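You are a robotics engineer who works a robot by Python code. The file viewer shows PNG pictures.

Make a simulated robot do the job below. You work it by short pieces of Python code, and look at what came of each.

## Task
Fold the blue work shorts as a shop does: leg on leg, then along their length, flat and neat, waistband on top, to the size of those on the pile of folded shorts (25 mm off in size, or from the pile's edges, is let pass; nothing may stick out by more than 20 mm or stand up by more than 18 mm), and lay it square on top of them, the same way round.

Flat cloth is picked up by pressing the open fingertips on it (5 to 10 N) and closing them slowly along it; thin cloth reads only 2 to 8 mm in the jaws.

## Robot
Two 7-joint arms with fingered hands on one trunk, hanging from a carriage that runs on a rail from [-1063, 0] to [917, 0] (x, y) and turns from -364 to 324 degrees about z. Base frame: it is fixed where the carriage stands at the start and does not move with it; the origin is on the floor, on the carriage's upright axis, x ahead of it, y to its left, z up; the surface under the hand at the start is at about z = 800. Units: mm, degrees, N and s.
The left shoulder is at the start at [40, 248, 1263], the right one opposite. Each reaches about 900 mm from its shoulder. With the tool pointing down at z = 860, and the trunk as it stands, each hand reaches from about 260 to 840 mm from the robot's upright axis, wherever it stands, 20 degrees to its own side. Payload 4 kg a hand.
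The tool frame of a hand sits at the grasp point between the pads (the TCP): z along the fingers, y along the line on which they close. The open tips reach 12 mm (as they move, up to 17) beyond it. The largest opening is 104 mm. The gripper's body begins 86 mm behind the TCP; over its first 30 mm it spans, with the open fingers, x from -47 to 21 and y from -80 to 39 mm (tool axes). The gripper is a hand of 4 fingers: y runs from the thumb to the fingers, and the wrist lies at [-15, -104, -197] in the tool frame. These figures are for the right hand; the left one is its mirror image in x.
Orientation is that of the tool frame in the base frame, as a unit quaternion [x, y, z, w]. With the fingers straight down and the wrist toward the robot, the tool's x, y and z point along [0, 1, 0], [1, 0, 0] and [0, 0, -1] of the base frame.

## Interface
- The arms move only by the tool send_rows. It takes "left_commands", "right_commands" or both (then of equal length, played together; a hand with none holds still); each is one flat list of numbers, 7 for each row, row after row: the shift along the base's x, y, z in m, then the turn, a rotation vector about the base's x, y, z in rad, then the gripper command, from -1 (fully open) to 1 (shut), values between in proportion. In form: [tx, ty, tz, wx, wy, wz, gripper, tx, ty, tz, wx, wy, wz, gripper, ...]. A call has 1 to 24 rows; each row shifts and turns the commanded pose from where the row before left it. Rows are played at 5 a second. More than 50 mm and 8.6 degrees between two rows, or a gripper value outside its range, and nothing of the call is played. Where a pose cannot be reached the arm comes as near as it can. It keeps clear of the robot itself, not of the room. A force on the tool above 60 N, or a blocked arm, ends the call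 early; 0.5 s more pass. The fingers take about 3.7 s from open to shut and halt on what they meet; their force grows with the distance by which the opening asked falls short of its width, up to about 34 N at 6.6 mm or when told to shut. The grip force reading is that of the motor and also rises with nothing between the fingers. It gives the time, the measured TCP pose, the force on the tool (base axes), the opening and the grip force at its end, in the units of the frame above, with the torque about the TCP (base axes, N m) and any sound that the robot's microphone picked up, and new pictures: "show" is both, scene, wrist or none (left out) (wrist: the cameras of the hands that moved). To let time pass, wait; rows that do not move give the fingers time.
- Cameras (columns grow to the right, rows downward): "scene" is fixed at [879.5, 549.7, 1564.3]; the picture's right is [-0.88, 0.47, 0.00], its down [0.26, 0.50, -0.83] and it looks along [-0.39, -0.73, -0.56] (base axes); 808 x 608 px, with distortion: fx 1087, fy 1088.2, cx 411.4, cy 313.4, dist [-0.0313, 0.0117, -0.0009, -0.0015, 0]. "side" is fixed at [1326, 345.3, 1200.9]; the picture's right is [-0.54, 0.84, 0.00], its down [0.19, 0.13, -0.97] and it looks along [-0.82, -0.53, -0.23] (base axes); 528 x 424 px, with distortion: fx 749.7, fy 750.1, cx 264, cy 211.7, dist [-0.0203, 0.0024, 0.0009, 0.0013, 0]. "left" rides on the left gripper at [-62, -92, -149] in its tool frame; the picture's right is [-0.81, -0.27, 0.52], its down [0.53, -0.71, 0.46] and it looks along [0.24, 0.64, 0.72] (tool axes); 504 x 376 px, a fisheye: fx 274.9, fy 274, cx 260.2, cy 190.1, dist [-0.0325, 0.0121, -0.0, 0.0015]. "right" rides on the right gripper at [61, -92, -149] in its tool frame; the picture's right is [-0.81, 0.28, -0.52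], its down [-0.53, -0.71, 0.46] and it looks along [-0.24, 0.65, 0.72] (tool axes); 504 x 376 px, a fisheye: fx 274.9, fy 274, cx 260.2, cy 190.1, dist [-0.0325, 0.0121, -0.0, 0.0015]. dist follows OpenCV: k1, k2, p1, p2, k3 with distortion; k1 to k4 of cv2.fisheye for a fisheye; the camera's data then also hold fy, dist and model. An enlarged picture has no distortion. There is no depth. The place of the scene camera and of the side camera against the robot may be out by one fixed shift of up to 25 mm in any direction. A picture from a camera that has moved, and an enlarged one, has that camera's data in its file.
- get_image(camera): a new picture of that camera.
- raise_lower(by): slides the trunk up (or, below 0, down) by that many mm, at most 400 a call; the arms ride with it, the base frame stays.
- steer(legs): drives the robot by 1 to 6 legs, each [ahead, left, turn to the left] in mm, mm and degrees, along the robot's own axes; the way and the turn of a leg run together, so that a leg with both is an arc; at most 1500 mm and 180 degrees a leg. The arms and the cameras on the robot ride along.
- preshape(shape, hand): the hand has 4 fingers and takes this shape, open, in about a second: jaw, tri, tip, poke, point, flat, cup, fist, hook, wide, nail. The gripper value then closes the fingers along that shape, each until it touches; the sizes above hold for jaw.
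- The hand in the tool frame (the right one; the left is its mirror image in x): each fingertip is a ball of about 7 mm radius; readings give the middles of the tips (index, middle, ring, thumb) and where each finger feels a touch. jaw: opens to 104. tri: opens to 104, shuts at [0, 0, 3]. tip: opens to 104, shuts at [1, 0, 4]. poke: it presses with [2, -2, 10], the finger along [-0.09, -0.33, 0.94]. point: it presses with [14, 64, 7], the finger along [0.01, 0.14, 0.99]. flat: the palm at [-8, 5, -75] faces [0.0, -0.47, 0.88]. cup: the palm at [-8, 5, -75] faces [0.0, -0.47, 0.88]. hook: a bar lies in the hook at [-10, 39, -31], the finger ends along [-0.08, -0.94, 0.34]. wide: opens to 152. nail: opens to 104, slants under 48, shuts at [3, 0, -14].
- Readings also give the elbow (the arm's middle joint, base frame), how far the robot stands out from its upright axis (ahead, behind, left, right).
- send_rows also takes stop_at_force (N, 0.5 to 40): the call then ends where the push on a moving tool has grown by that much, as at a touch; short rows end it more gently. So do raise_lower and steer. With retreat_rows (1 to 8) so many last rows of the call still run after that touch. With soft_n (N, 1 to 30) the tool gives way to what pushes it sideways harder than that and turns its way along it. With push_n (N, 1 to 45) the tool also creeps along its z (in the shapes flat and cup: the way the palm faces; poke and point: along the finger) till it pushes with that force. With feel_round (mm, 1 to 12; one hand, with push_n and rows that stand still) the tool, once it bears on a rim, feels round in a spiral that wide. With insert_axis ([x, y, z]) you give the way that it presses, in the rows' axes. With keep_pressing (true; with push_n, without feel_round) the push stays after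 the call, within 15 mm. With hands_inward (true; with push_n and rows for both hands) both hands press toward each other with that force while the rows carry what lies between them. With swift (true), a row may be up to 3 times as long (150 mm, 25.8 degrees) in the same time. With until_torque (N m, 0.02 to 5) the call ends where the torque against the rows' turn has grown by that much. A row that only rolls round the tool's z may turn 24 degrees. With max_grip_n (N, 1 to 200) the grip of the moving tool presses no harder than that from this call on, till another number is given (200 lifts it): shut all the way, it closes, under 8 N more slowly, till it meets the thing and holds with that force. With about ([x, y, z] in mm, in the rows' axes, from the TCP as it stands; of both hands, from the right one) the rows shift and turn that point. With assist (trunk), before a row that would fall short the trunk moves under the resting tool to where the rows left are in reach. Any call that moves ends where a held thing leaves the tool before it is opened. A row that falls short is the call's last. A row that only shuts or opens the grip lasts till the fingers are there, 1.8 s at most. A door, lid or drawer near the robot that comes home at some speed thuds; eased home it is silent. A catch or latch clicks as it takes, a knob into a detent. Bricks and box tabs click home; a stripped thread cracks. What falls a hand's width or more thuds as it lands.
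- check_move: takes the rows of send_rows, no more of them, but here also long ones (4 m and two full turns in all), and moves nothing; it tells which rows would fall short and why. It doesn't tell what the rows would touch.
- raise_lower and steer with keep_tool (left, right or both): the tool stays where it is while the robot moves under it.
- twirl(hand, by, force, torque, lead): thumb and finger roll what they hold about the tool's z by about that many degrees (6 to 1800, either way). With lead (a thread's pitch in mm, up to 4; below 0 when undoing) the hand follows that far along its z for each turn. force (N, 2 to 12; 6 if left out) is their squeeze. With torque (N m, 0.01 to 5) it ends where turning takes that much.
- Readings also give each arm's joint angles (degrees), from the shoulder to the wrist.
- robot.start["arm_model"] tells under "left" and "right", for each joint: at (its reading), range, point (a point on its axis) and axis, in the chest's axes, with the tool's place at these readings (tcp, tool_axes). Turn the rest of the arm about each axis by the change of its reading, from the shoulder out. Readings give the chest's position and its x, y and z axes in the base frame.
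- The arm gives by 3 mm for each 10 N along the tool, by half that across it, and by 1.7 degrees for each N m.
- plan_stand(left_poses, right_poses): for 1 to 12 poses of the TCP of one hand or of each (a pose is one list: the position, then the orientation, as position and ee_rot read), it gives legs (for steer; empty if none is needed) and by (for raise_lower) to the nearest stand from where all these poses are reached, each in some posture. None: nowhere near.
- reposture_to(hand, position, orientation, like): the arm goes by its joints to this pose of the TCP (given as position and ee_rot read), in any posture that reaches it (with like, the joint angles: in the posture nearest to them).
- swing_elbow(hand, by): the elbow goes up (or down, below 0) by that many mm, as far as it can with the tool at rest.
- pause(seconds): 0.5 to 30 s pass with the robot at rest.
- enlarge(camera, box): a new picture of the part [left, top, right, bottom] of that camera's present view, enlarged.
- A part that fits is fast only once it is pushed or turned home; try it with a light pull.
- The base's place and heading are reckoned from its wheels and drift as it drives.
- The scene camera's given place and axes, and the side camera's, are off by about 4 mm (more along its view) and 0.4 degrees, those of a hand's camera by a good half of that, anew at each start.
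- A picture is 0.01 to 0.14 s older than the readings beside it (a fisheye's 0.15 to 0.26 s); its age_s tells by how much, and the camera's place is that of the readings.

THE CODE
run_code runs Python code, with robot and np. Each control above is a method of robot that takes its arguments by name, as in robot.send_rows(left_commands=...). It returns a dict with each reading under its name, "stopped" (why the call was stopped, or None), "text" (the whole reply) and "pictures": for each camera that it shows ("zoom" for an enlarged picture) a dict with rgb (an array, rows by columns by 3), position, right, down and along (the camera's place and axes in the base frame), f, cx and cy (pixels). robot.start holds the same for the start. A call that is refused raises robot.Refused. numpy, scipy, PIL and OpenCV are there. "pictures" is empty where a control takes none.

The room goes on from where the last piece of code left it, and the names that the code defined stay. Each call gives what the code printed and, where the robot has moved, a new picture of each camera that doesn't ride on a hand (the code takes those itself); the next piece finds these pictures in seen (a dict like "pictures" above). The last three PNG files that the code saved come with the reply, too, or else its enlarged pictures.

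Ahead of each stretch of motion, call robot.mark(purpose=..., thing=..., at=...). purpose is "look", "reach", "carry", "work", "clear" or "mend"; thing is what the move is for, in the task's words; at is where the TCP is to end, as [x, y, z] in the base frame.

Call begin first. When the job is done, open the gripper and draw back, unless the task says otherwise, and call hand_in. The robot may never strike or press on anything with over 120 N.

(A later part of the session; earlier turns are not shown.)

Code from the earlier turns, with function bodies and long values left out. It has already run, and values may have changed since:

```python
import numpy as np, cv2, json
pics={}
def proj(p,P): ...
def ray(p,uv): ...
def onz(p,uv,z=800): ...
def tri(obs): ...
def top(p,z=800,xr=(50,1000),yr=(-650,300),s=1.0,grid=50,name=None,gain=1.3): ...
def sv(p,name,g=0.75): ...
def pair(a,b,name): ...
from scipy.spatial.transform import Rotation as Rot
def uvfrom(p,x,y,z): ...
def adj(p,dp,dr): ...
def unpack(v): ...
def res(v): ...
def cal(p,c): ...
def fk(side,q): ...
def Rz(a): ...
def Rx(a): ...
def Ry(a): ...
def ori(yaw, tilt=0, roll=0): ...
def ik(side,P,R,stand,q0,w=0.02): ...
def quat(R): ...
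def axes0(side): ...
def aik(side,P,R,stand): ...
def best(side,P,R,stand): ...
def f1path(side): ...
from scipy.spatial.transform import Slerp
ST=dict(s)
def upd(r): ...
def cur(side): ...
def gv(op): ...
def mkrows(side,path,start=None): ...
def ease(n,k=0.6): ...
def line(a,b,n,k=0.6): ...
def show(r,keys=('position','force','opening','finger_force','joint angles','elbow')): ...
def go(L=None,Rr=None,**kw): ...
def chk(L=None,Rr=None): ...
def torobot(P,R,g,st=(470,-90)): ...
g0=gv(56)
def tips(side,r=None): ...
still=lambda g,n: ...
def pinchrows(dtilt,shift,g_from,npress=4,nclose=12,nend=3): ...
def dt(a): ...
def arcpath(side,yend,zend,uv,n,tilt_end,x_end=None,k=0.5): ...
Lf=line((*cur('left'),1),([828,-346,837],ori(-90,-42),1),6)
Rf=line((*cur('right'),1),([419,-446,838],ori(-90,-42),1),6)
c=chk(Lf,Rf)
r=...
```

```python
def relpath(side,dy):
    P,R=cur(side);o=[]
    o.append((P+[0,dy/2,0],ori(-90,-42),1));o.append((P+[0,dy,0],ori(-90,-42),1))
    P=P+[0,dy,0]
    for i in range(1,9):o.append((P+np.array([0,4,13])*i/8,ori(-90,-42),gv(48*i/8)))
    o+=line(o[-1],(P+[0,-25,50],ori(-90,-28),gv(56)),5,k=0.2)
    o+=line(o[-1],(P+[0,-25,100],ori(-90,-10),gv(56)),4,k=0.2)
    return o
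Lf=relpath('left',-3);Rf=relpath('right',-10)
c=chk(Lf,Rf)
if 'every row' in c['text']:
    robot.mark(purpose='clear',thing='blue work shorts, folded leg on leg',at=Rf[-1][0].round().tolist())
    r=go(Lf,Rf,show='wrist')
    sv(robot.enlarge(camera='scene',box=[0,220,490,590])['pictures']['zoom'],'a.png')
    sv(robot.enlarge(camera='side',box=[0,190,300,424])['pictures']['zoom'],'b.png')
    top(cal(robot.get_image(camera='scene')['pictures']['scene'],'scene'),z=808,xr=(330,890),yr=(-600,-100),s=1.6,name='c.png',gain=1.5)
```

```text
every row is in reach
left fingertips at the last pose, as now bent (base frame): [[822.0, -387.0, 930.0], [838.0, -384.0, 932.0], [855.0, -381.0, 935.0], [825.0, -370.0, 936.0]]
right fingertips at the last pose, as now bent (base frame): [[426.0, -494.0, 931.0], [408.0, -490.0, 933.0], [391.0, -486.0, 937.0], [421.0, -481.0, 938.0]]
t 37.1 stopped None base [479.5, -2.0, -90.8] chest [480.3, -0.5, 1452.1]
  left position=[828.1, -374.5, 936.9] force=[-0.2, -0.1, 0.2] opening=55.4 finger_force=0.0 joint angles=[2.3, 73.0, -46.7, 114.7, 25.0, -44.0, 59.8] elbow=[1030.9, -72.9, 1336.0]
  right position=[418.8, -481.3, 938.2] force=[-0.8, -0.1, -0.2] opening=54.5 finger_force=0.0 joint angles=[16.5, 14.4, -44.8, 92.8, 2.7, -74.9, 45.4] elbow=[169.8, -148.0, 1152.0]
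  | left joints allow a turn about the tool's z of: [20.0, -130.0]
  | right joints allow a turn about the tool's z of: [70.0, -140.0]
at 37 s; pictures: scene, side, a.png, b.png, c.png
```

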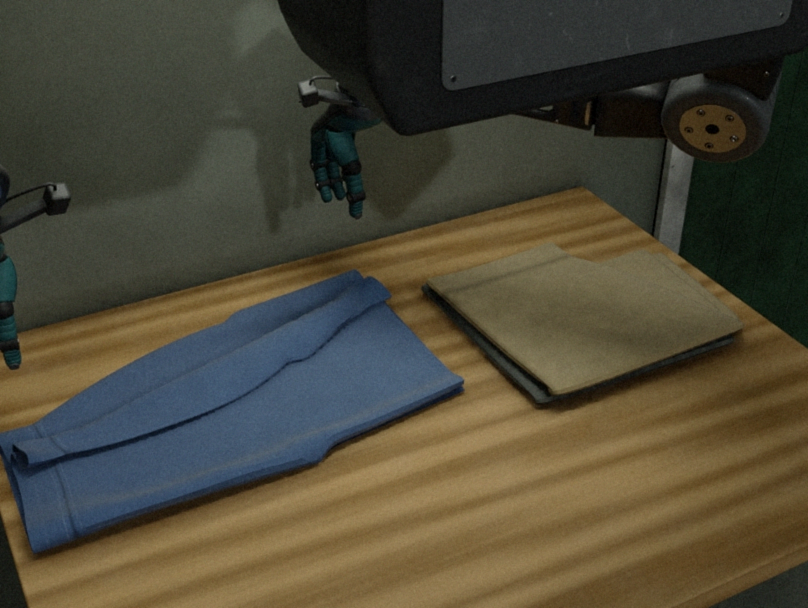

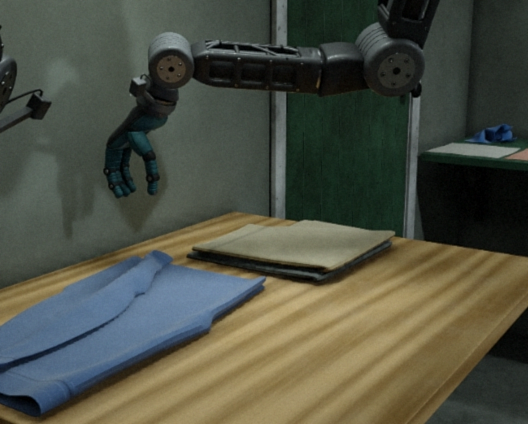

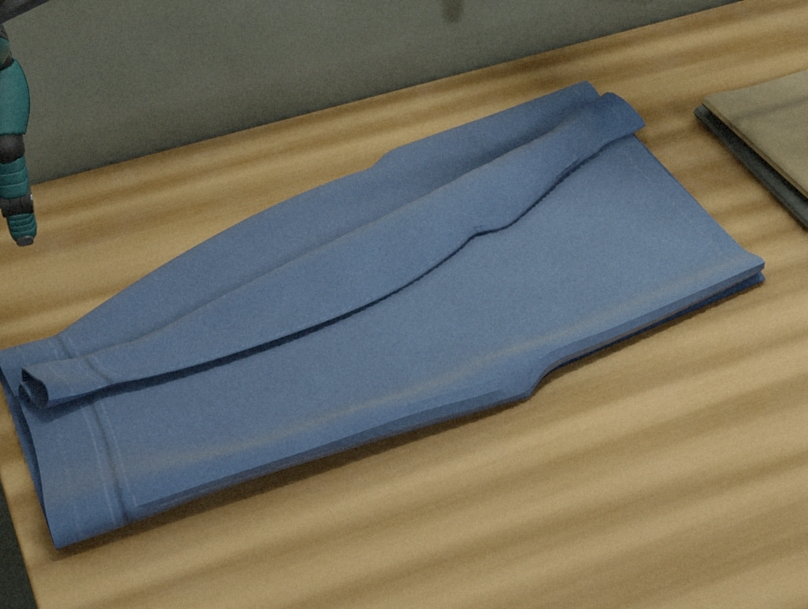

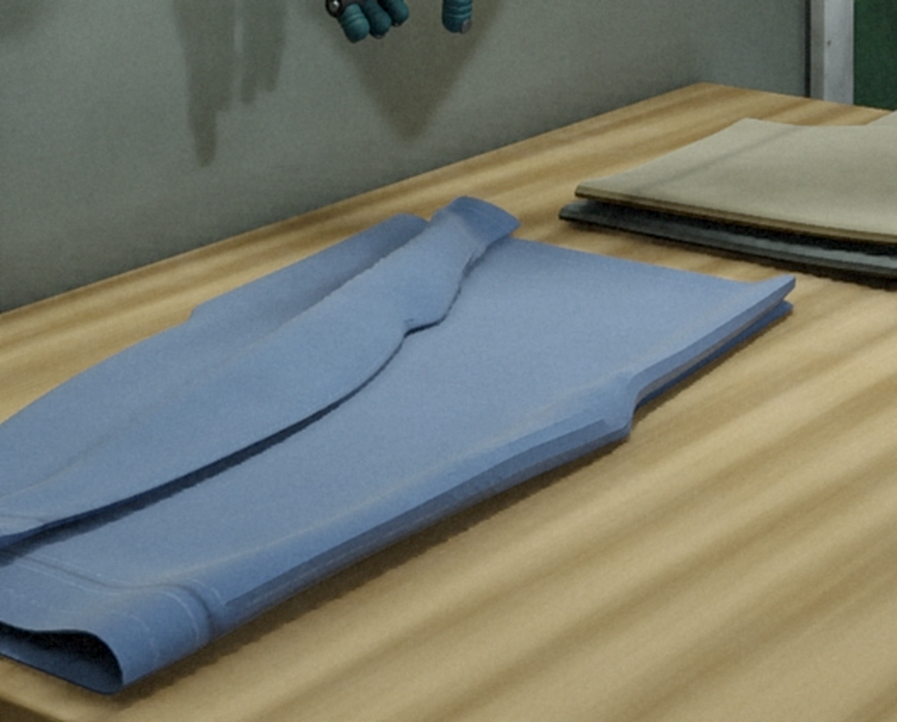

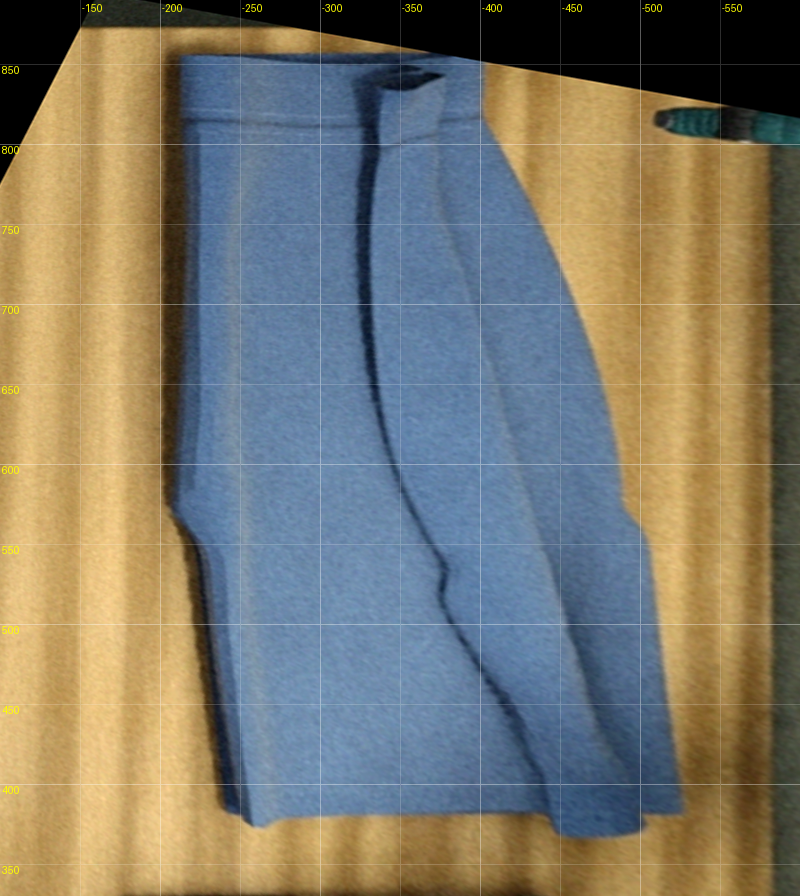

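```python
za=cal(robot.enlarge(camera='scene',box=[0,220,490,590])['pictures']['zoom'],'scene')
zb=cal(robot.enlarge(camera='side',box=[0,190,300,424])['pictures']['zoom'],'side')
for n,a,b in[('notch',(476,235),(408,321)),('notch2',(515,229),(441,320)),('hemflap',(645,126),(520,224)),('top inner hem',(764,263),(795,279)),('low inner hem',(765,279),(792,309)),('waist fold',(56,547),(118,689))]:
    print(n,*tri([(za,a),(zb,np.array(b)/1.7)]))
# flap edge: side-view points against the scene-view edge curve
cur_sc=np.array([(48,402),(110,387),(180,372),(250,352),(320,326),(380,300),(430,270),(476,235)],float)
dens=np.array([np.interp(np.linspace(0,7,200),np.arange(8),cur_sc[:,k]) for k in(0,1)]).T
for b in[(10,541),(100,503),(200,462),(300,416),(370,372)]:
    o=[tri([(za,a),(zb,np.array(b)/1.7)]) for a in dens];i=int(np.argmin([e[1][0] for e in o]));print('edge',b,o[i])
for c in('left','right'):
    pics[c]=robot.get_image(camera=c)['pictures'][c]
top(pics['left'],z=818,xr=(330,890),yr=(-600,-100),s=1.6,name='a.png',gain=1.5)
top(pics['right'],z=818,xr=(330,890),yr=(-600,-100),s=1.6,name='b.png',gain=1.5)
```

```text
notch [ 540.  -368.2  817.2] [2.2 2.2]
notch2 [ 508.5 -375.   807.2] [2.2 2.2]
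hemflap [ 374.7 -436.1  815.7] [0.3 0.3]
top inner hem [ 381.5 -244.2  819.3] [0. 0.]
low inner hem [ 377.3 -248.9  800.7] [0.1 0.1]
waist fold [ 855.  -215.3  806.4] [0.1 0.1]
edge (10, 541) (array([ 814.8, -322.5,  819. ]), array([0.1, 0.1]))
edge (100, 503) (array([ 779.7, -312.1,  824.2]), array([0., 0.]))
edge (200, 462) (array([ 735.7, -303.5,  828. ]), array([0.1, 0.1]))
edge (300, 416) (array([ 674.6, -308.4,  826.5]), array([0., 0.]))
edge (370, 372) (array([ 633.1, -306.4,  833.9]), array([0., 0.]))
at 37 s; pictures: a.png, b.png
```

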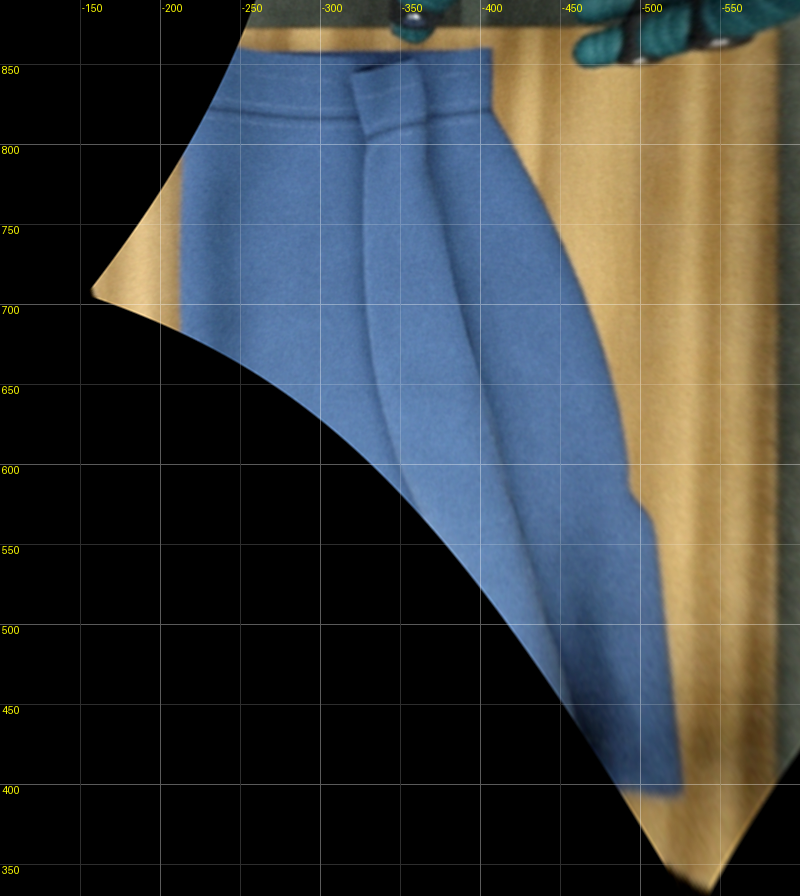

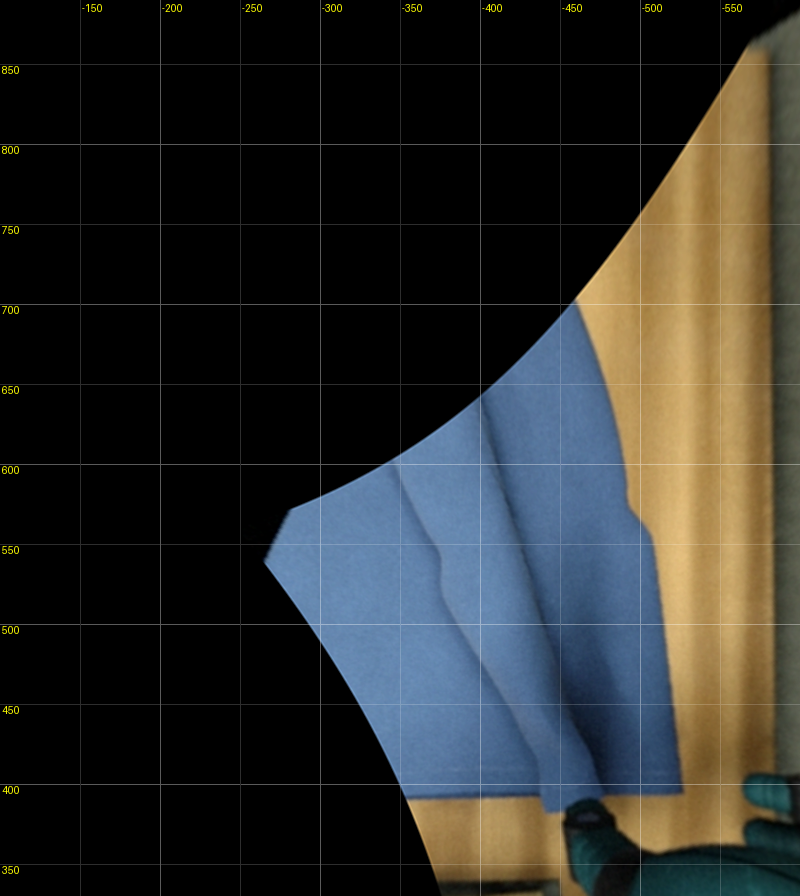

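```python
Lf=line((*cur('left'),g0),([715,-197,862],ori(-90,-10),g0),8);Rf=line((*cur('right'),g0),([512,-247,862],ori(-90,-10),g0),8)
c=chk(Lf+[([715,-197,815],ori(-90,-10),g0),([730,-340,825],ori(-90,-10),g0)],Rf+[([512,-247,815],ori(-90,-10),g0),([527,-400,825],ori(-90,-10),g0)])
if 'every row' in c['text']:
    robot.mark(purpose='mend',thing='folded-back side edge of the blue work shorts',at=[512,-247,862])
    r=go(Lf,Rf)
    for h in('left','right'):r=upd(robot.preshape(shape='flat',hand=h))
    show(r,keys=('position','opening','fingertips','force'))
    print(tips('left'),tips('right'))
```

```text
every row is in reach
left fingertips at the last pose, as now bent (base frame): [[724.0, -374.0, 815.0], [741.0, -374.0, 815.0], [757.0, -376.0, 818.0], [730.0, -304.0, 828.0]]
right fingertips at the last pose, as now bent (base frame): [[533.0, -433.0, 814.0], [516.0, -434.0, 814.0], [499.0, -435.0, 818.0], [527.0, -365.0, 827.0]]
t 39.1 stopped None base [479.5, -1.9, -90.8] chest [480.6, -0.3, 1452.8]
  left position=[714.5, -196.7, 861.8] force=[-0.1, 0.2, 0.3] opening=55.4 finger_force=0.0 joint angles=[-18.2, 59.5, -55.2, 120.9, -17.1, -54.3, 84.0] elbow=[994.8, -4.9, 1270.0]
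  right position=[512.0, -246.6, 861.0] force=[0.0, -0.5, -0.1] opening=54.5 finger_force=0.2 joint angles=[-5.7, 12.6, -62.7, 99.6, -23.8, -74.0, 66.8] elbow=[186.9, -17.8, 1130.1]
  | left joints allow a turn about the tool's z of: [60.0, -60.0]
  | right joints allow a turn about the tool's z of: [50.0, -250.0]
t 40.9 stopped None base [479.5, -2.0, -90.8] chest [480.6, -0.2, 1452.8]
  left position=[714.8, -197.1, 861.9] opening=0.0 fingertips=[[-11.6, 95.9, -24.5], [11.0, 106.5, -18.1], [33.0, 97.5, -23.9], [-40.2, 57.3, -46.6]] force=[0.0, 0.0, 0.2]
  right position=[512.0, -247.0, 861.2] opening=96.0 fingertips=[[11.2, 92.7, -21.2], [-10.2, 103.6, -17.0], [-32.1, 92.3, -18.5], [45.5, 54.8, -46.3]] force=[-0.5, -0.3, -0.1]
[[ 704.  -295.9  869.2]
 [ 726.7 -305.   861.1]
 [ 748.6 -297.   868.4]
 [ 675.1 -262.   897.7]] [[ 523.6 -342.   865.5]
 [ 502.2 -352.   859.3]
 [ 480.3 -341.2  862.8]
 [ 557.7 -309.   897. ]]
at 41 s; pictures: scene, side
```

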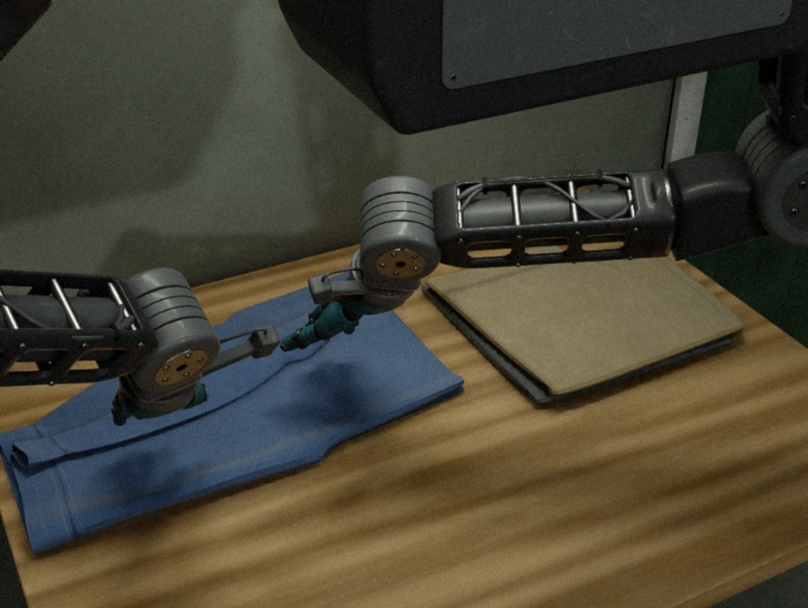

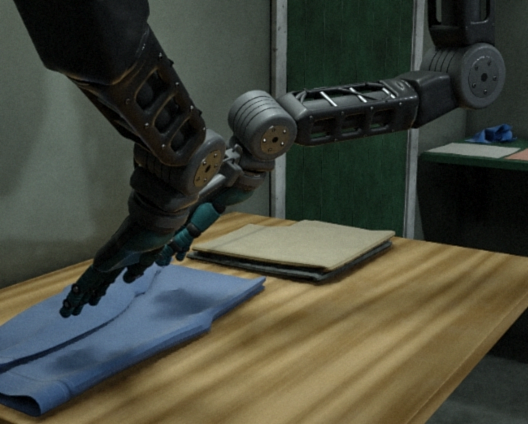

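```python
def tippath(side,pts,n,tilt,off=None,g=-1,yaw=-90,k=0.4):
    off=np.array(off if off is not None else [11 if side=='left' else -11,106.5,-18.])
    P,R=cur(side);pts=np.array([P+R@off]+pts,float)
    from scipy.interpolate import PchipInterpolator
    d=np.r_[0,np.cumsum(np.linalg.norm(np.diff(pts,axis=0),axis=1))];cs=PchipInterpolator(d/d[-1],pts)
    sl=Slerp([0,1],Rot.from_matrix([R,ori(yaw,tilt)]));o=[]
    for t in ease(n,k):
        Rt=sl(min(1,t*4)).as_matrix();o.append((cs(min(t,1))-Rt@off,Rt,g))
    return o
Lf=tippath('left',[[727,-300,826],[727,-313,816],[731,-390,816],[734,-425,823],[736,-445,834]],20,-5)
Rf=tippath('right',[[502,-349,826],[502,-361,816],[508,-445,816],[511,-480,823],[513,-502,834]],20,-5)
c=chk(Lf,Rf)
if 'every row' in c['text']:
    robot.mark(purpose='mend',thing='folded-back side edge of the blue work shorts: brush it out',at=Rf[-1][0].round().tolist())
    r=go(Lf,Rf,show='wrist');print(tips('left'),tips('right'))
    sv(robot.enlarge(camera='side',box=[0,190,300,424])['pictures']['zoom'],'b.png')
    for c in('left','right'):sv(r['pictures'][c],c+'.png')
```

```text
every row is in reach
left fingertips at the last pose, as now bent (base frame): [[713.0, -435.0, 842.0], [736.0, -445.0, 835.0], [758.0, -436.0, 841.0], [685.0, -398.0, 867.0]]
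right fingertips at the last pose, as now bent (base frame): [[535.0, -489.0, 838.0], [514.0, -500.0, 834.0], [492.0, -488.0, 835.0], [570.0, -452.0, 866.0]]
t 45.4 stopped None base [479.5, -2.0, -90.8] chest [480.6, -0.2, 1452.7]
  left position=[725.4, -337.3, 825.7] force=[-0.1, 0.0, 0.1] opening=0.0 finger_force=0.0 joint angles=[-1.8, 50.5, -54.6, 102.9, -6.7, -45.3, 73.7] elbow=[963.1, -57.1, 1227.2]
  right position=[524.8, -394.5, 825.4] force=[-0.2, -0.1, 0.3] opening=0.0 finger_force=0.1 joint angles=[9.9, 3.3, -58.3, 75.2, -19.1, -61.6, 65.0] elbow=[237.9, -109.1, 1135.1]
  | left joints allow a turn about the tool's z of: [50.0, -60.0]
  | right joints allow a turn about the tool's z of: [30.0, -130.0]
[[ 713.7 -435.   841.7]
 [ 736.2 -445.   834.3]
 [ 758.7 -437.1  840.1]
 [ 685.3 -398.4  867.2]] [[ 536.4 -492.5  840.4]
 [ 514.6 -501.7  835.1]
 [ 493.2 -494.6  840.9]
 [ 566.2 -455.3  866.1]]
at 45 s; pictures: scene, side, b.png, left.png, right.png
```

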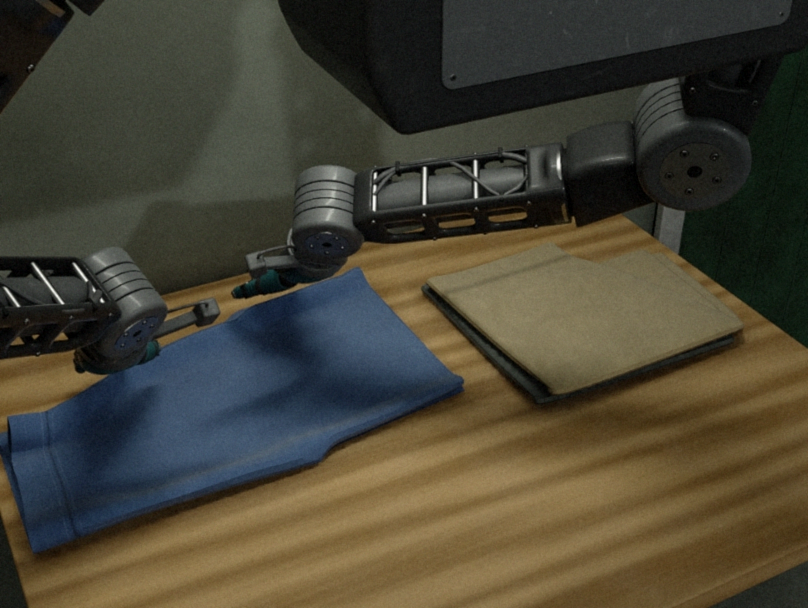

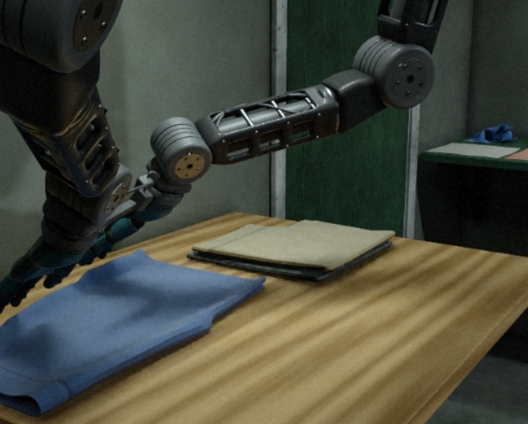

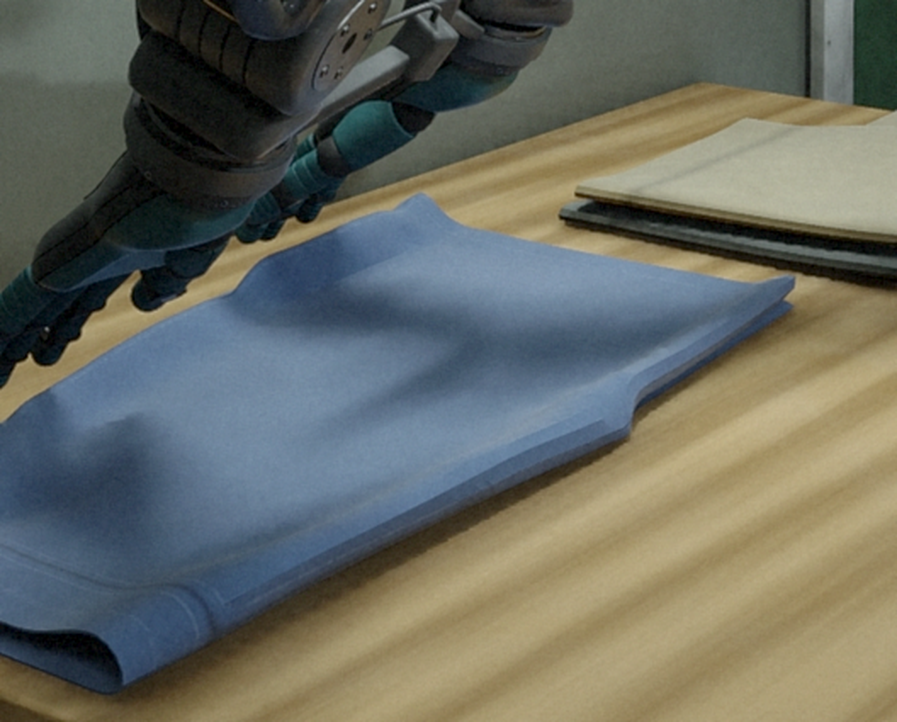

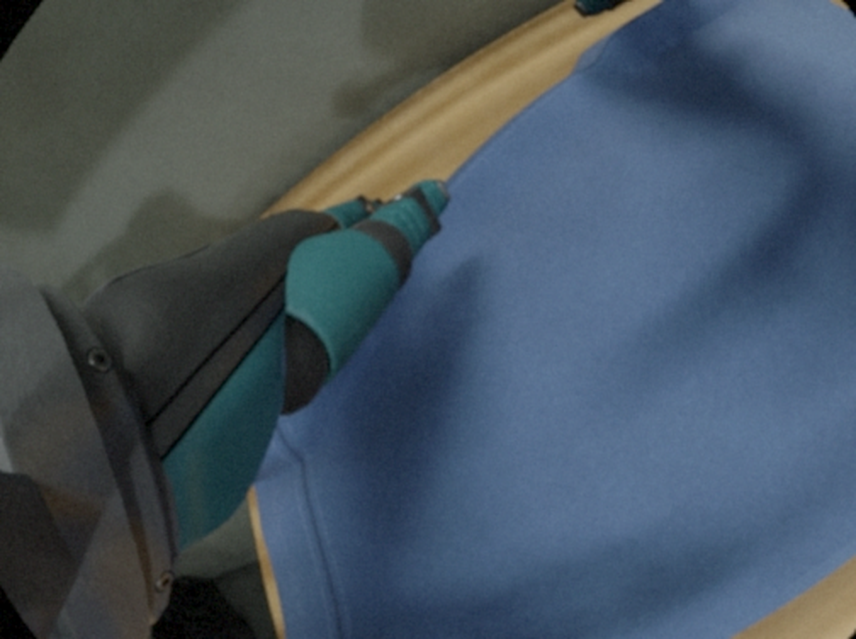

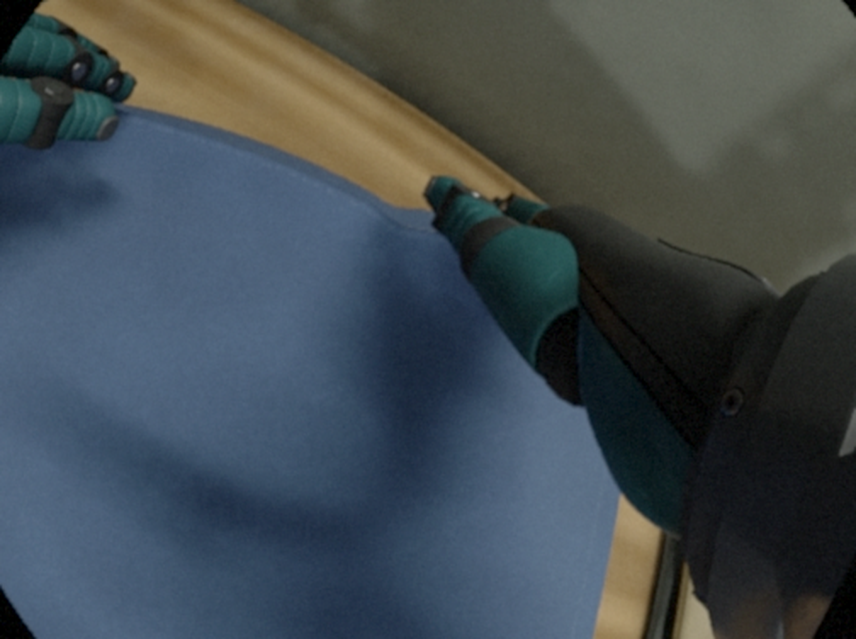

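```python
za=robot.enlarge(camera='scene',box=[0,220,490,590])['pictures']['zoom'];sv(za,'a.png');za=cal(za,'scene')
top(za,z=812,xr=(330,890),yr=(-600,-100),s=1.6,name='b.png',gain=1.6)
zl=robot.enlarge(camera='left',box=[200,0,504,260])['pictures']['zoom']
zr=robot.enlarge(camera='right',box=[0,20,304,280])['pictures']['zoom']
pair(top(zl,z=815,xr=(330,890),yr=(-600,-180),s=1.4,gain=1.6),top(zr,z=815,xr=(330,890),yr=(-600,-180),s=1.4,gain=1.6),'c.png')
```

```text
at 45 s; pictures: a.png, b.png, c.png
```

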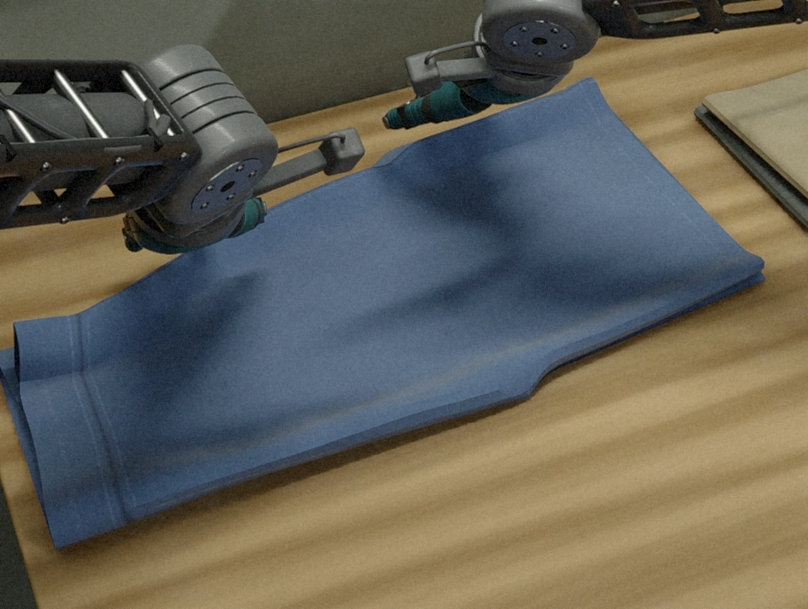

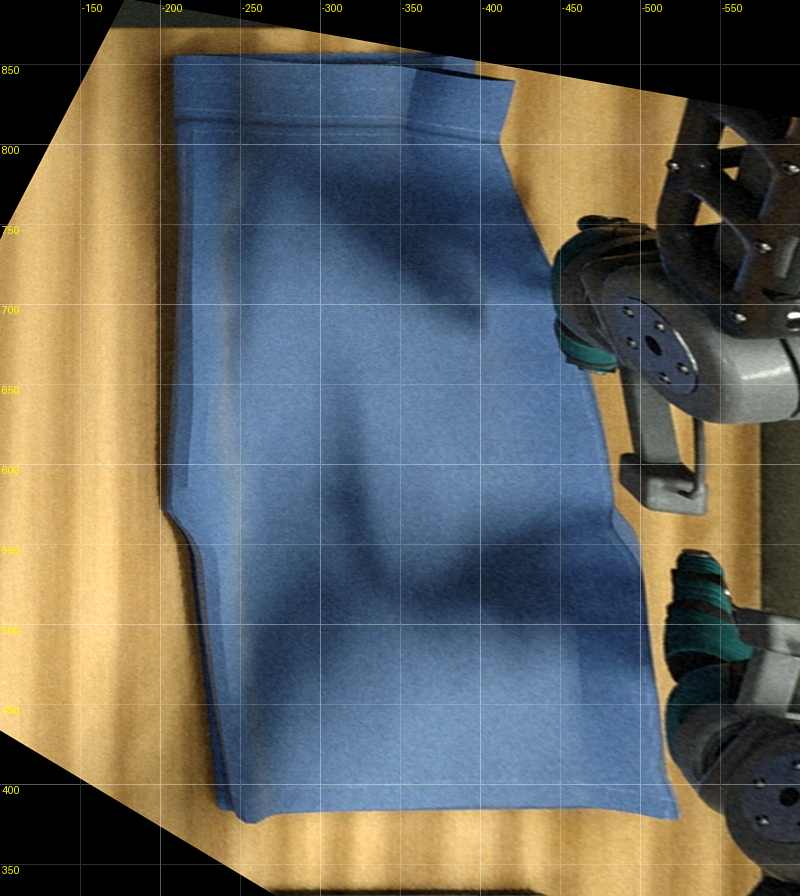

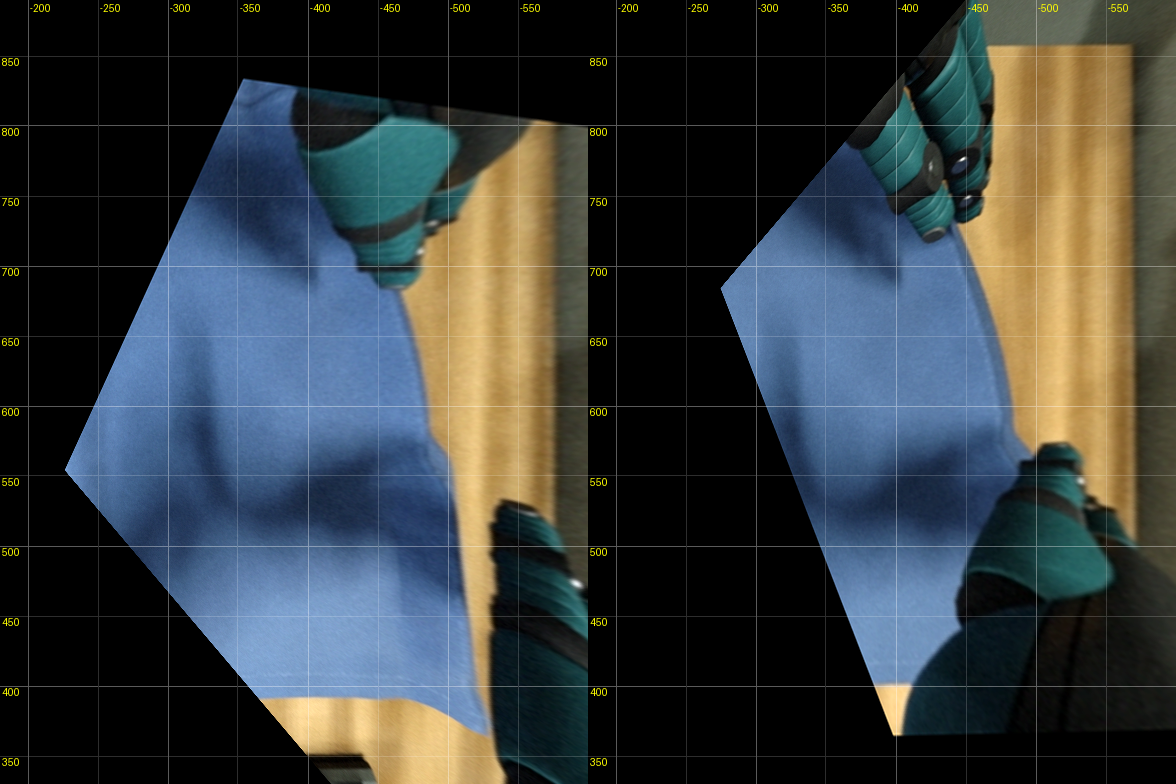

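```python
def pairpose(c,yaw,tilt=0,w=195):
    c=np.array(c,float);e=Rz(yaw)@[0,1,0]
    return (c+e*w/2,ori(yaw,tilt)),(c-e*w/2,ori(yaw,tilt))
ph={'pick':[pairpose([590,-347,818],0),pairpose([590,-347,900],0)],
    'up':[pairpose([590,-347,1000],0),pairpose([560,-340,1070],-10)],
    'mid':[pairpose([470,-340,1085],-40),pairpose([320,-380,1085],-70)],
    'over':[pairpose([178,-425,1085],-88),pairpose([178,-380,1030],-88,10)],
    'down':[pairpose([178,-300,950],-88,25),pairpose([178,-200,850],-88,40),pairpose([178,-130,890],-88,35)]}
def pm(name,st):
    return min(min(best('left',*a,st)[0],best('right',*b,st)[0]) for a,b in ph[name])
out=[]
for cx in(100,180,260,340,420,480):
  for hd in(-20,-35,-50,-65,-80,-90):
    m={n:max((pm(n,(cx,hd,zs)),zs) for zs in(1350,1450,1520,1600)) for n in ph}
    out.append((round(min(v[0] for v in m.values())),cx,hd,{n:(round(v[0]),v[1]) for n,v in m.items()}))
out.sort(key=lambda o:-o[0])
for o in out[:10]:print(o)
for o in out:
    if (o[1],o[2]) in[(480,-90),(180,-90),(180,-35),(340,-90)]:print(o)
```

```text
(17, 260, -65, {'pick': (17, 1350), 'up': (21, 1520), 'mid': (23, 1600), 'over': (19, 1600), 'down': (27, 1520)})
(16, 340, -80, {'pick': (16, 1350), 'up': (16, 1520), 'mid': (24, 1600), 'over': (26, 1600), 'down': (20, 1450)})
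(15, 180, -50, {'pick': (25, 1350), 'up': (27, 1520), 'mid': (22, 1600), 'over': (15, 1600), 'down': (23, 1520)})
(14, 100, -35, {'pick': (35, 1350), 'up': (37, 1520), 'mid': (22, 1600), 'over': (14, 1600), 'down': (17, 1520)})
(6, 420, -90, {'pick': (18, 1350), 'up': (16, 1520), 'mid': (26, 1600), 'over': (23, 1520), 'down': (6, 1350)})
(-99, 100, -50, {'pick': (-99, 1600), 'up': (22, 1350), 'mid': (30, 1600), 'over': (19, 1600), 'down': (23, 1520)})
(-99, 100, -65, {'pick': (-99, 1600), 'up': (-99, 1600), 'mid': (31, 1600), 'over': (26, 1600), 'down': (28, 1520)})
(-99, 100, -80, {'pick': (-99, 1600), 'up': (-99, 1600), 'mid': (10, 1520), 'over': (36, 1600), 'down': (32, 1520)})
(-99, 180, -65, {'pick': (-99, 1600), 'up': (5, 1350), 'mid': (28, 1600), 'over': (21, 1600), 'down': (29, 1520)})
(-99, 180, -80, {'pick': (-99, 1600), 'up': (-99, 1600), 'mid': (20, 1600), 'over': (29, 1600), 'down': (36, 1520)})
(-99, 180, -90, {'pick': (-99, 1600), 'up': (-99, 1600), 'mid': (16, 1600), 'over': (35, 1600), 'down': (38, 1520)})
(-99, 340, -90, {'pick': (-99, 1600), 'up': (-99, 1600), 'mid': (20, 1600), 'over': (32, 1600), 'down': (21, 1450)})
(-188, 180, -35, {'pick': (29, 1450), 'up': (32, 1600), 'mid': (15, 1600), 'over': (-188, 1520), 'down': (19, 1520)})
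(-188, 480, -90, {'pick': (19, 1450), 'up': (18, 1520), 'mid': (22, 1600), 'over': (-188, 1450), 'down': (-99, 1600)})
at 45 s; pictures: none, as the robot has not moved
```

```python
out=[]
for cx in(200,230,260,290):
  for hd in(-20,-30,-40,-50):
    for zs in(1490,1520,1545):
        m=[pm('pick',(cx,hd,zs)),pm('up',(cx,hd,zs)),pm('over',(cx,-90,zs)),pm('down',(cx,-90,zs))]
        q=best('right',*ph['pick'][0][1],(cx,hd,zs))[1]
        out.append((round(min(m)),cx,hd,zs,np.round(m).tolist(),None if q is None else q[3]))
out.sort(key=lambda o:-o[0])
for o in out[:14]:print(o)
```

```text
(20, 260, -40, 1520, [21.0, 24.0, 20.0, 30.0], np.float64(35.0))
(20, 290, -40, 1520, [20.0, 23.0, 20.0, 25.0], np.float64(45.25))
(19, 200, -40, 1490, [19.0, 27.0, 19.0, 32.0], np.float64(21.25))
(19, 290, -50, 1520, [19.0, 20.0, 20.0, 25.0], np.float64(20.75))
(18, 230, -40, 1490, [28.0, 25.0, 18.0, 30.0], np.float64(39.0))
(17, 200, -30, 1490, [17.0, 29.0, 19.0, 32.0], np.float64(46.5))
(17, 230, -30, 1490, [17.0, 26.0, 18.0, 30.0], np.float64(54.75))
(16, 260, -30, 1490, [16.0, 24.0, 16.0, 29.0], np.float64(61.5))
(16, 260, -40, 1490, [26.0, 24.0, 16.0, 29.0], np.float64(49.0))
(16, 260, -50, 1490, [26.0, 21.0, 16.0, 29.0], np.float64(27.75))
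(16, 290, -40, 1490, [24.0, 22.0, 16.0, 29.0], np.float64(56.5))
(16, 290, -50, 1490, [26.0, 18.0, 16.0, 29.0], np.float64(41.5))
(-99, 200, -30, 1545, [-99.0, 29.0, 26.0, 34.0], None)
(-99, 200, -40, 1520, [-99.0, 28.0, 23.0, 38.0], None)
at 45 s; pictures: none, as the robot has not moved
```

```python
def as_if(pose,st,g=1):
    cx,cy,hd=ST['robot x, y, heading'];ch=np.array(ST['chest position'])
    B=Rz(hd-st[1]);return (ch+B@(np.array(pose[0],float)-[st[0],0,st[2]]),B@pose[1],g)
S2=(270,-40,1520);S3=(270,-90,1520)
def rel2(pose): # pose at stand S3 expressed at stand S2
    B=Rz(S2[1]-S3[1]);c=np.array([270,0,0]);return (c+B@(pose[0]-c),B@pose[1])
seq=[(pairpose([590,-347,860],0),S2),(pairpose([590,-347,816],0),S2),(pairpose([590,-347,920],0),S2),(pairpose([580,-325,1020],-10),S2),
     (pairpose([178,-425,1085],-88.5),S3),(pairpose([178,-380,1030],-88.5,10),S3),(pairpose([178,-300,950],-88.5,25),S3),(pairpose([178,-200,850],-88.5,42),S3),(pairpose([178,-130,890],-88.5,35),S3)]
print([rel2(p)[0] for p in seq[4][0]])
chk([as_if(p[0],st,-1) for p,st in seq],[as_if(p[1],st,-1) for p,st in seq])
```

```text
[array([ 597.1, -267.4, 1085. ]), array([ 475.7, -420. , 1085. ])]
every row is in reach
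left fingertips at the last pose, as now bent (base frame): [[472.0, -192.0, 898.0], [496.0, -204.0, 899.0], [517.0, -194.0, 898.0], [444.0, -148.0, 893.0]]
right fingertips at the last pose, as now bent (base frame): [[300.0, -195.0, 898.0], [278.0, -206.0, 899.0], [257.0, -197.0, 899.0], [329.0, -149.0, 894.0]]
at 45 s; pictures: scene, side
```

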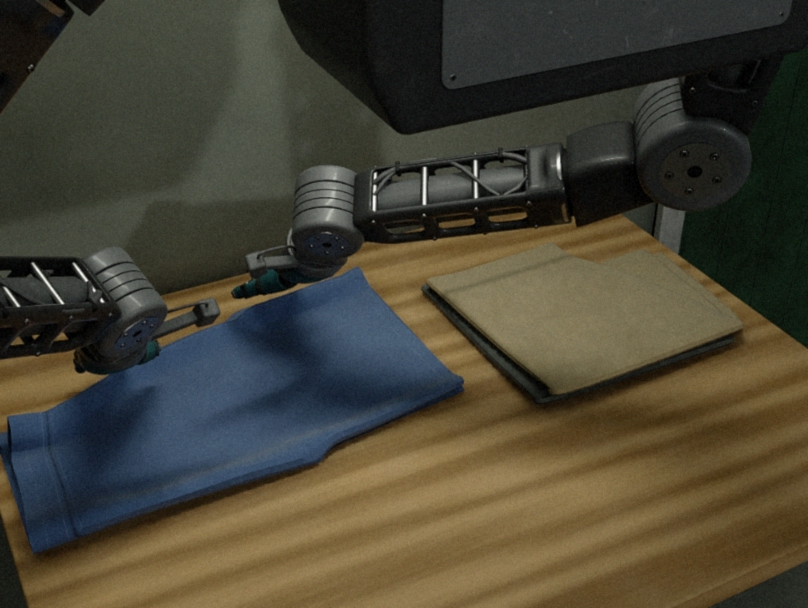

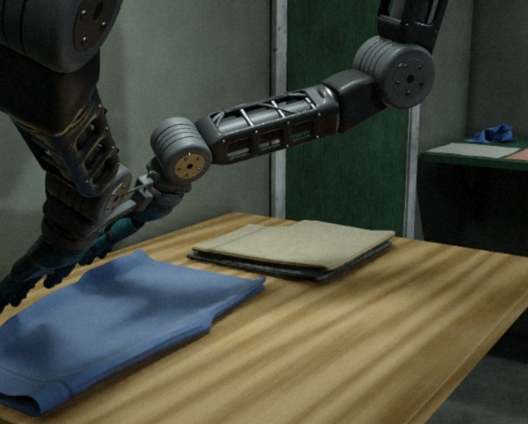

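```python
zb=cal(robot.enlarge(camera='side',box=[0,190,300,424])['pictures']['zoom'],'side')
print('top hem outer',tri([(za,(592,78)),(zb,(419/1.7,192/1.7))]))
z1=robot.enlarge(camera='scene',box=[200,240,400,390])['pictures']['zoom'];sv(z1,'a.png',0.6)
z2=robot.enlarge(camera='side',box=[40,225,190,330])['pictures']['zoom'];sv(z2,'b.png',0.6)
z3=robot.enlarge(camera='scene',box=[0,380,200,570])['pictures']['zoom'];sv(z3,'c.png',0.6)
```

```text
top hem outer (array([ 388.9, -499.3,  827.8]), array([0.8, 0.8]))
at 45 s; pictures: a.png, b.png, c.png
```

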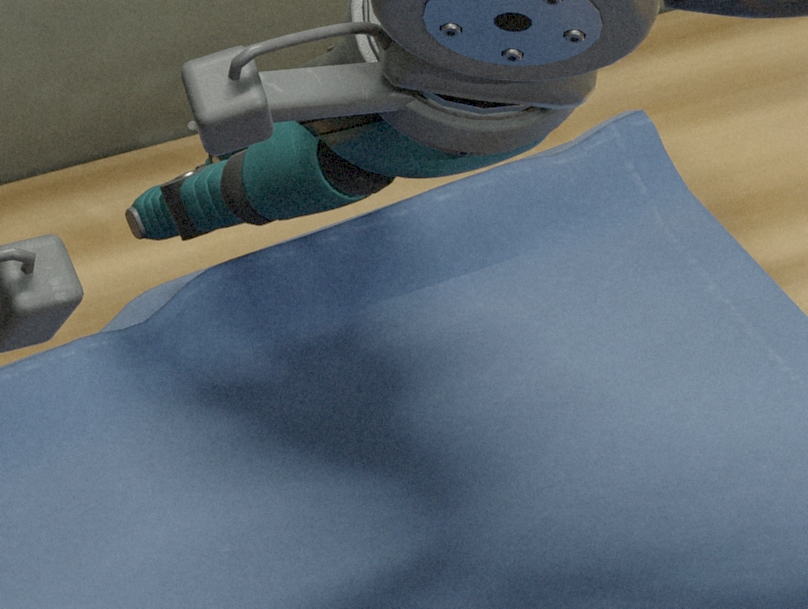

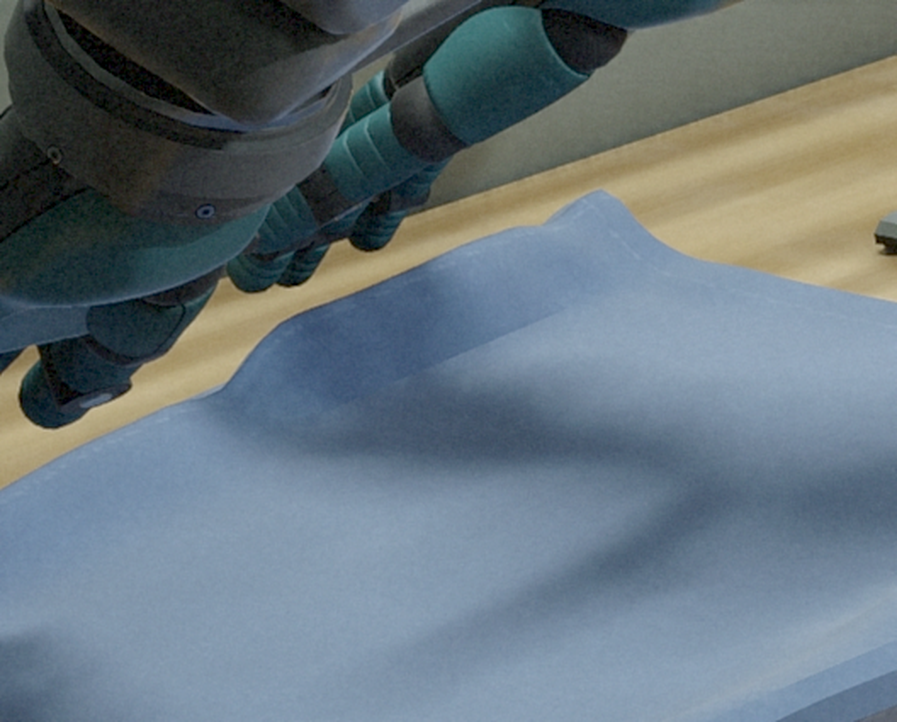

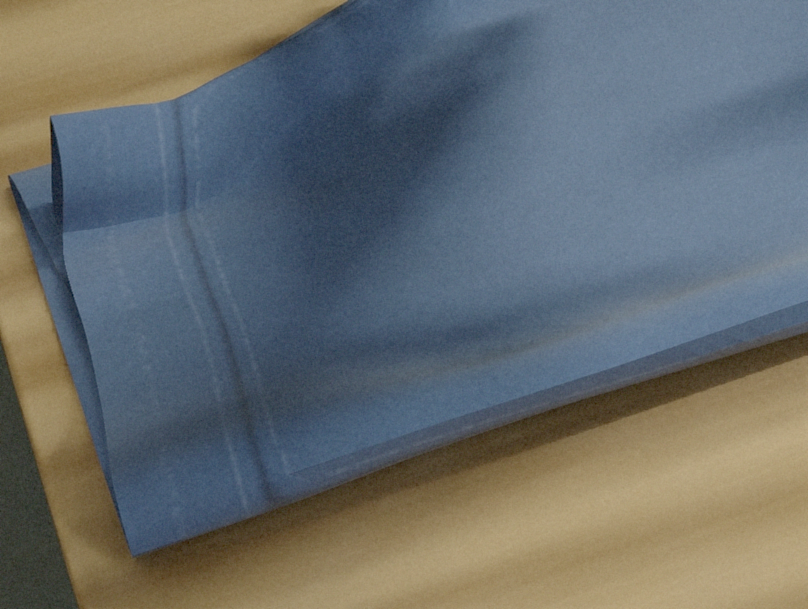

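```python
robot.mark(purpose='reach',thing='blue work shorts, at the cross fold line',at=[590,-445,860])
r=upd(robot.raise_lower(by=68));show(r)
r=upd(robot.steer(legs=[[0,-210,0],[0,0,50.8]]));show(r)
for h in('left','right'):r=upd(robot.preshape(shape='jaw',hand=h))
show(r,keys=('position','opening','fingertips','force'))
g1=gv(78)
a,b=pairpose([592,-347,872],0)
Lf=line((*cur('left'),-1),(*a,g1),10);Rf=line((*cur('right'),-1),(*b,g1),10)
chk(Lf,Rf)
```

```text
t 46.8 stopped None base [479.5, -2.0, -90.8] chest [480.3, -0.3, 1520.7]
  left position=[725.5, -337.3, 892.8] force=[-0.3, 0.2, 0.0] opening=0.0 finger_force=0.0 joint angles=[-1.2, 50.7, -55.5, 102.7, -6.8, -45.2, 74.3] elbow=[962.9, -59.1, 1295.1]
  right position=[524.4, -394.0, 892.7] force=[-0.4, 0.0, -0.1] opening=0.0 finger_force=0.0 joint angles=[9.9, 3.4, -58.4, 75.2, -19.2, -61.6, 65.1] elbow=[238.0, -109.0, 1203.0]
t 50.6 stopped None base [264.4, -0.8, -40.0] chest [264.4, -0.1, 1520.7]
  left position=[680.2, -26.5, 893.4] force=[0.0, -0.1, -0.1] opening=0.0 finger_force=0.1 joint angles=[-1.2, 50.8, -55.4, 102.9, -6.8, -45.2, 74.4] elbow=[618.0, 334.1, 1296.0]
  right position=[595.8, -217.2, 893.3] force=[-0.4, -0.4, 0.1] opening=0.0 finger_force=0.0 joint angles=[9.9, 3.4, -58.4, 75.2, -19.2, -61.7, 65.1] elbow=[192.9, -256.1, 1203.0]
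t 52.4 stopped None base [264.4, -0.8, -40.0] chest [264.4, -0.2, 1520.7]
  left position=[680.2, -26.8, 893.4] opening=104.0 fingertips=[[-6.3, 58.8, 3.0], [9.1, 58.8, 4.0], [26.9, 59.3, 0.3], [-0.2, -59.4, 2.3]] force=[-0.1, -0.2, 0.1]
  right position=[595.6, -217.8, 893.3] opening=97.4 fingertips=[[5.5, 58.8, 2.2], [-11.1, 61.0, 3.0], [-27.4, 61.7, 0.0], [8.4, -50.1, 4.0]] force=[-0.4, -0.4, -0.1]
every row is in reach
left fingertips at the last pose, as now bent (base frame): [[651.0, -255.0, 869.0], [651.0, -239.0, 868.0], [652.0, -222.0, 872.0], [533.0, -249.0, 870.0]]
right fingertips at the last pose, as now bent (base frame): [[651.0, -438.0, 870.0], [652.0, -455.0, 868.0], [653.0, -472.0, 872.0], [539.0, -439.0, 868.0]]
at 53 s; pictures: scene, side
```

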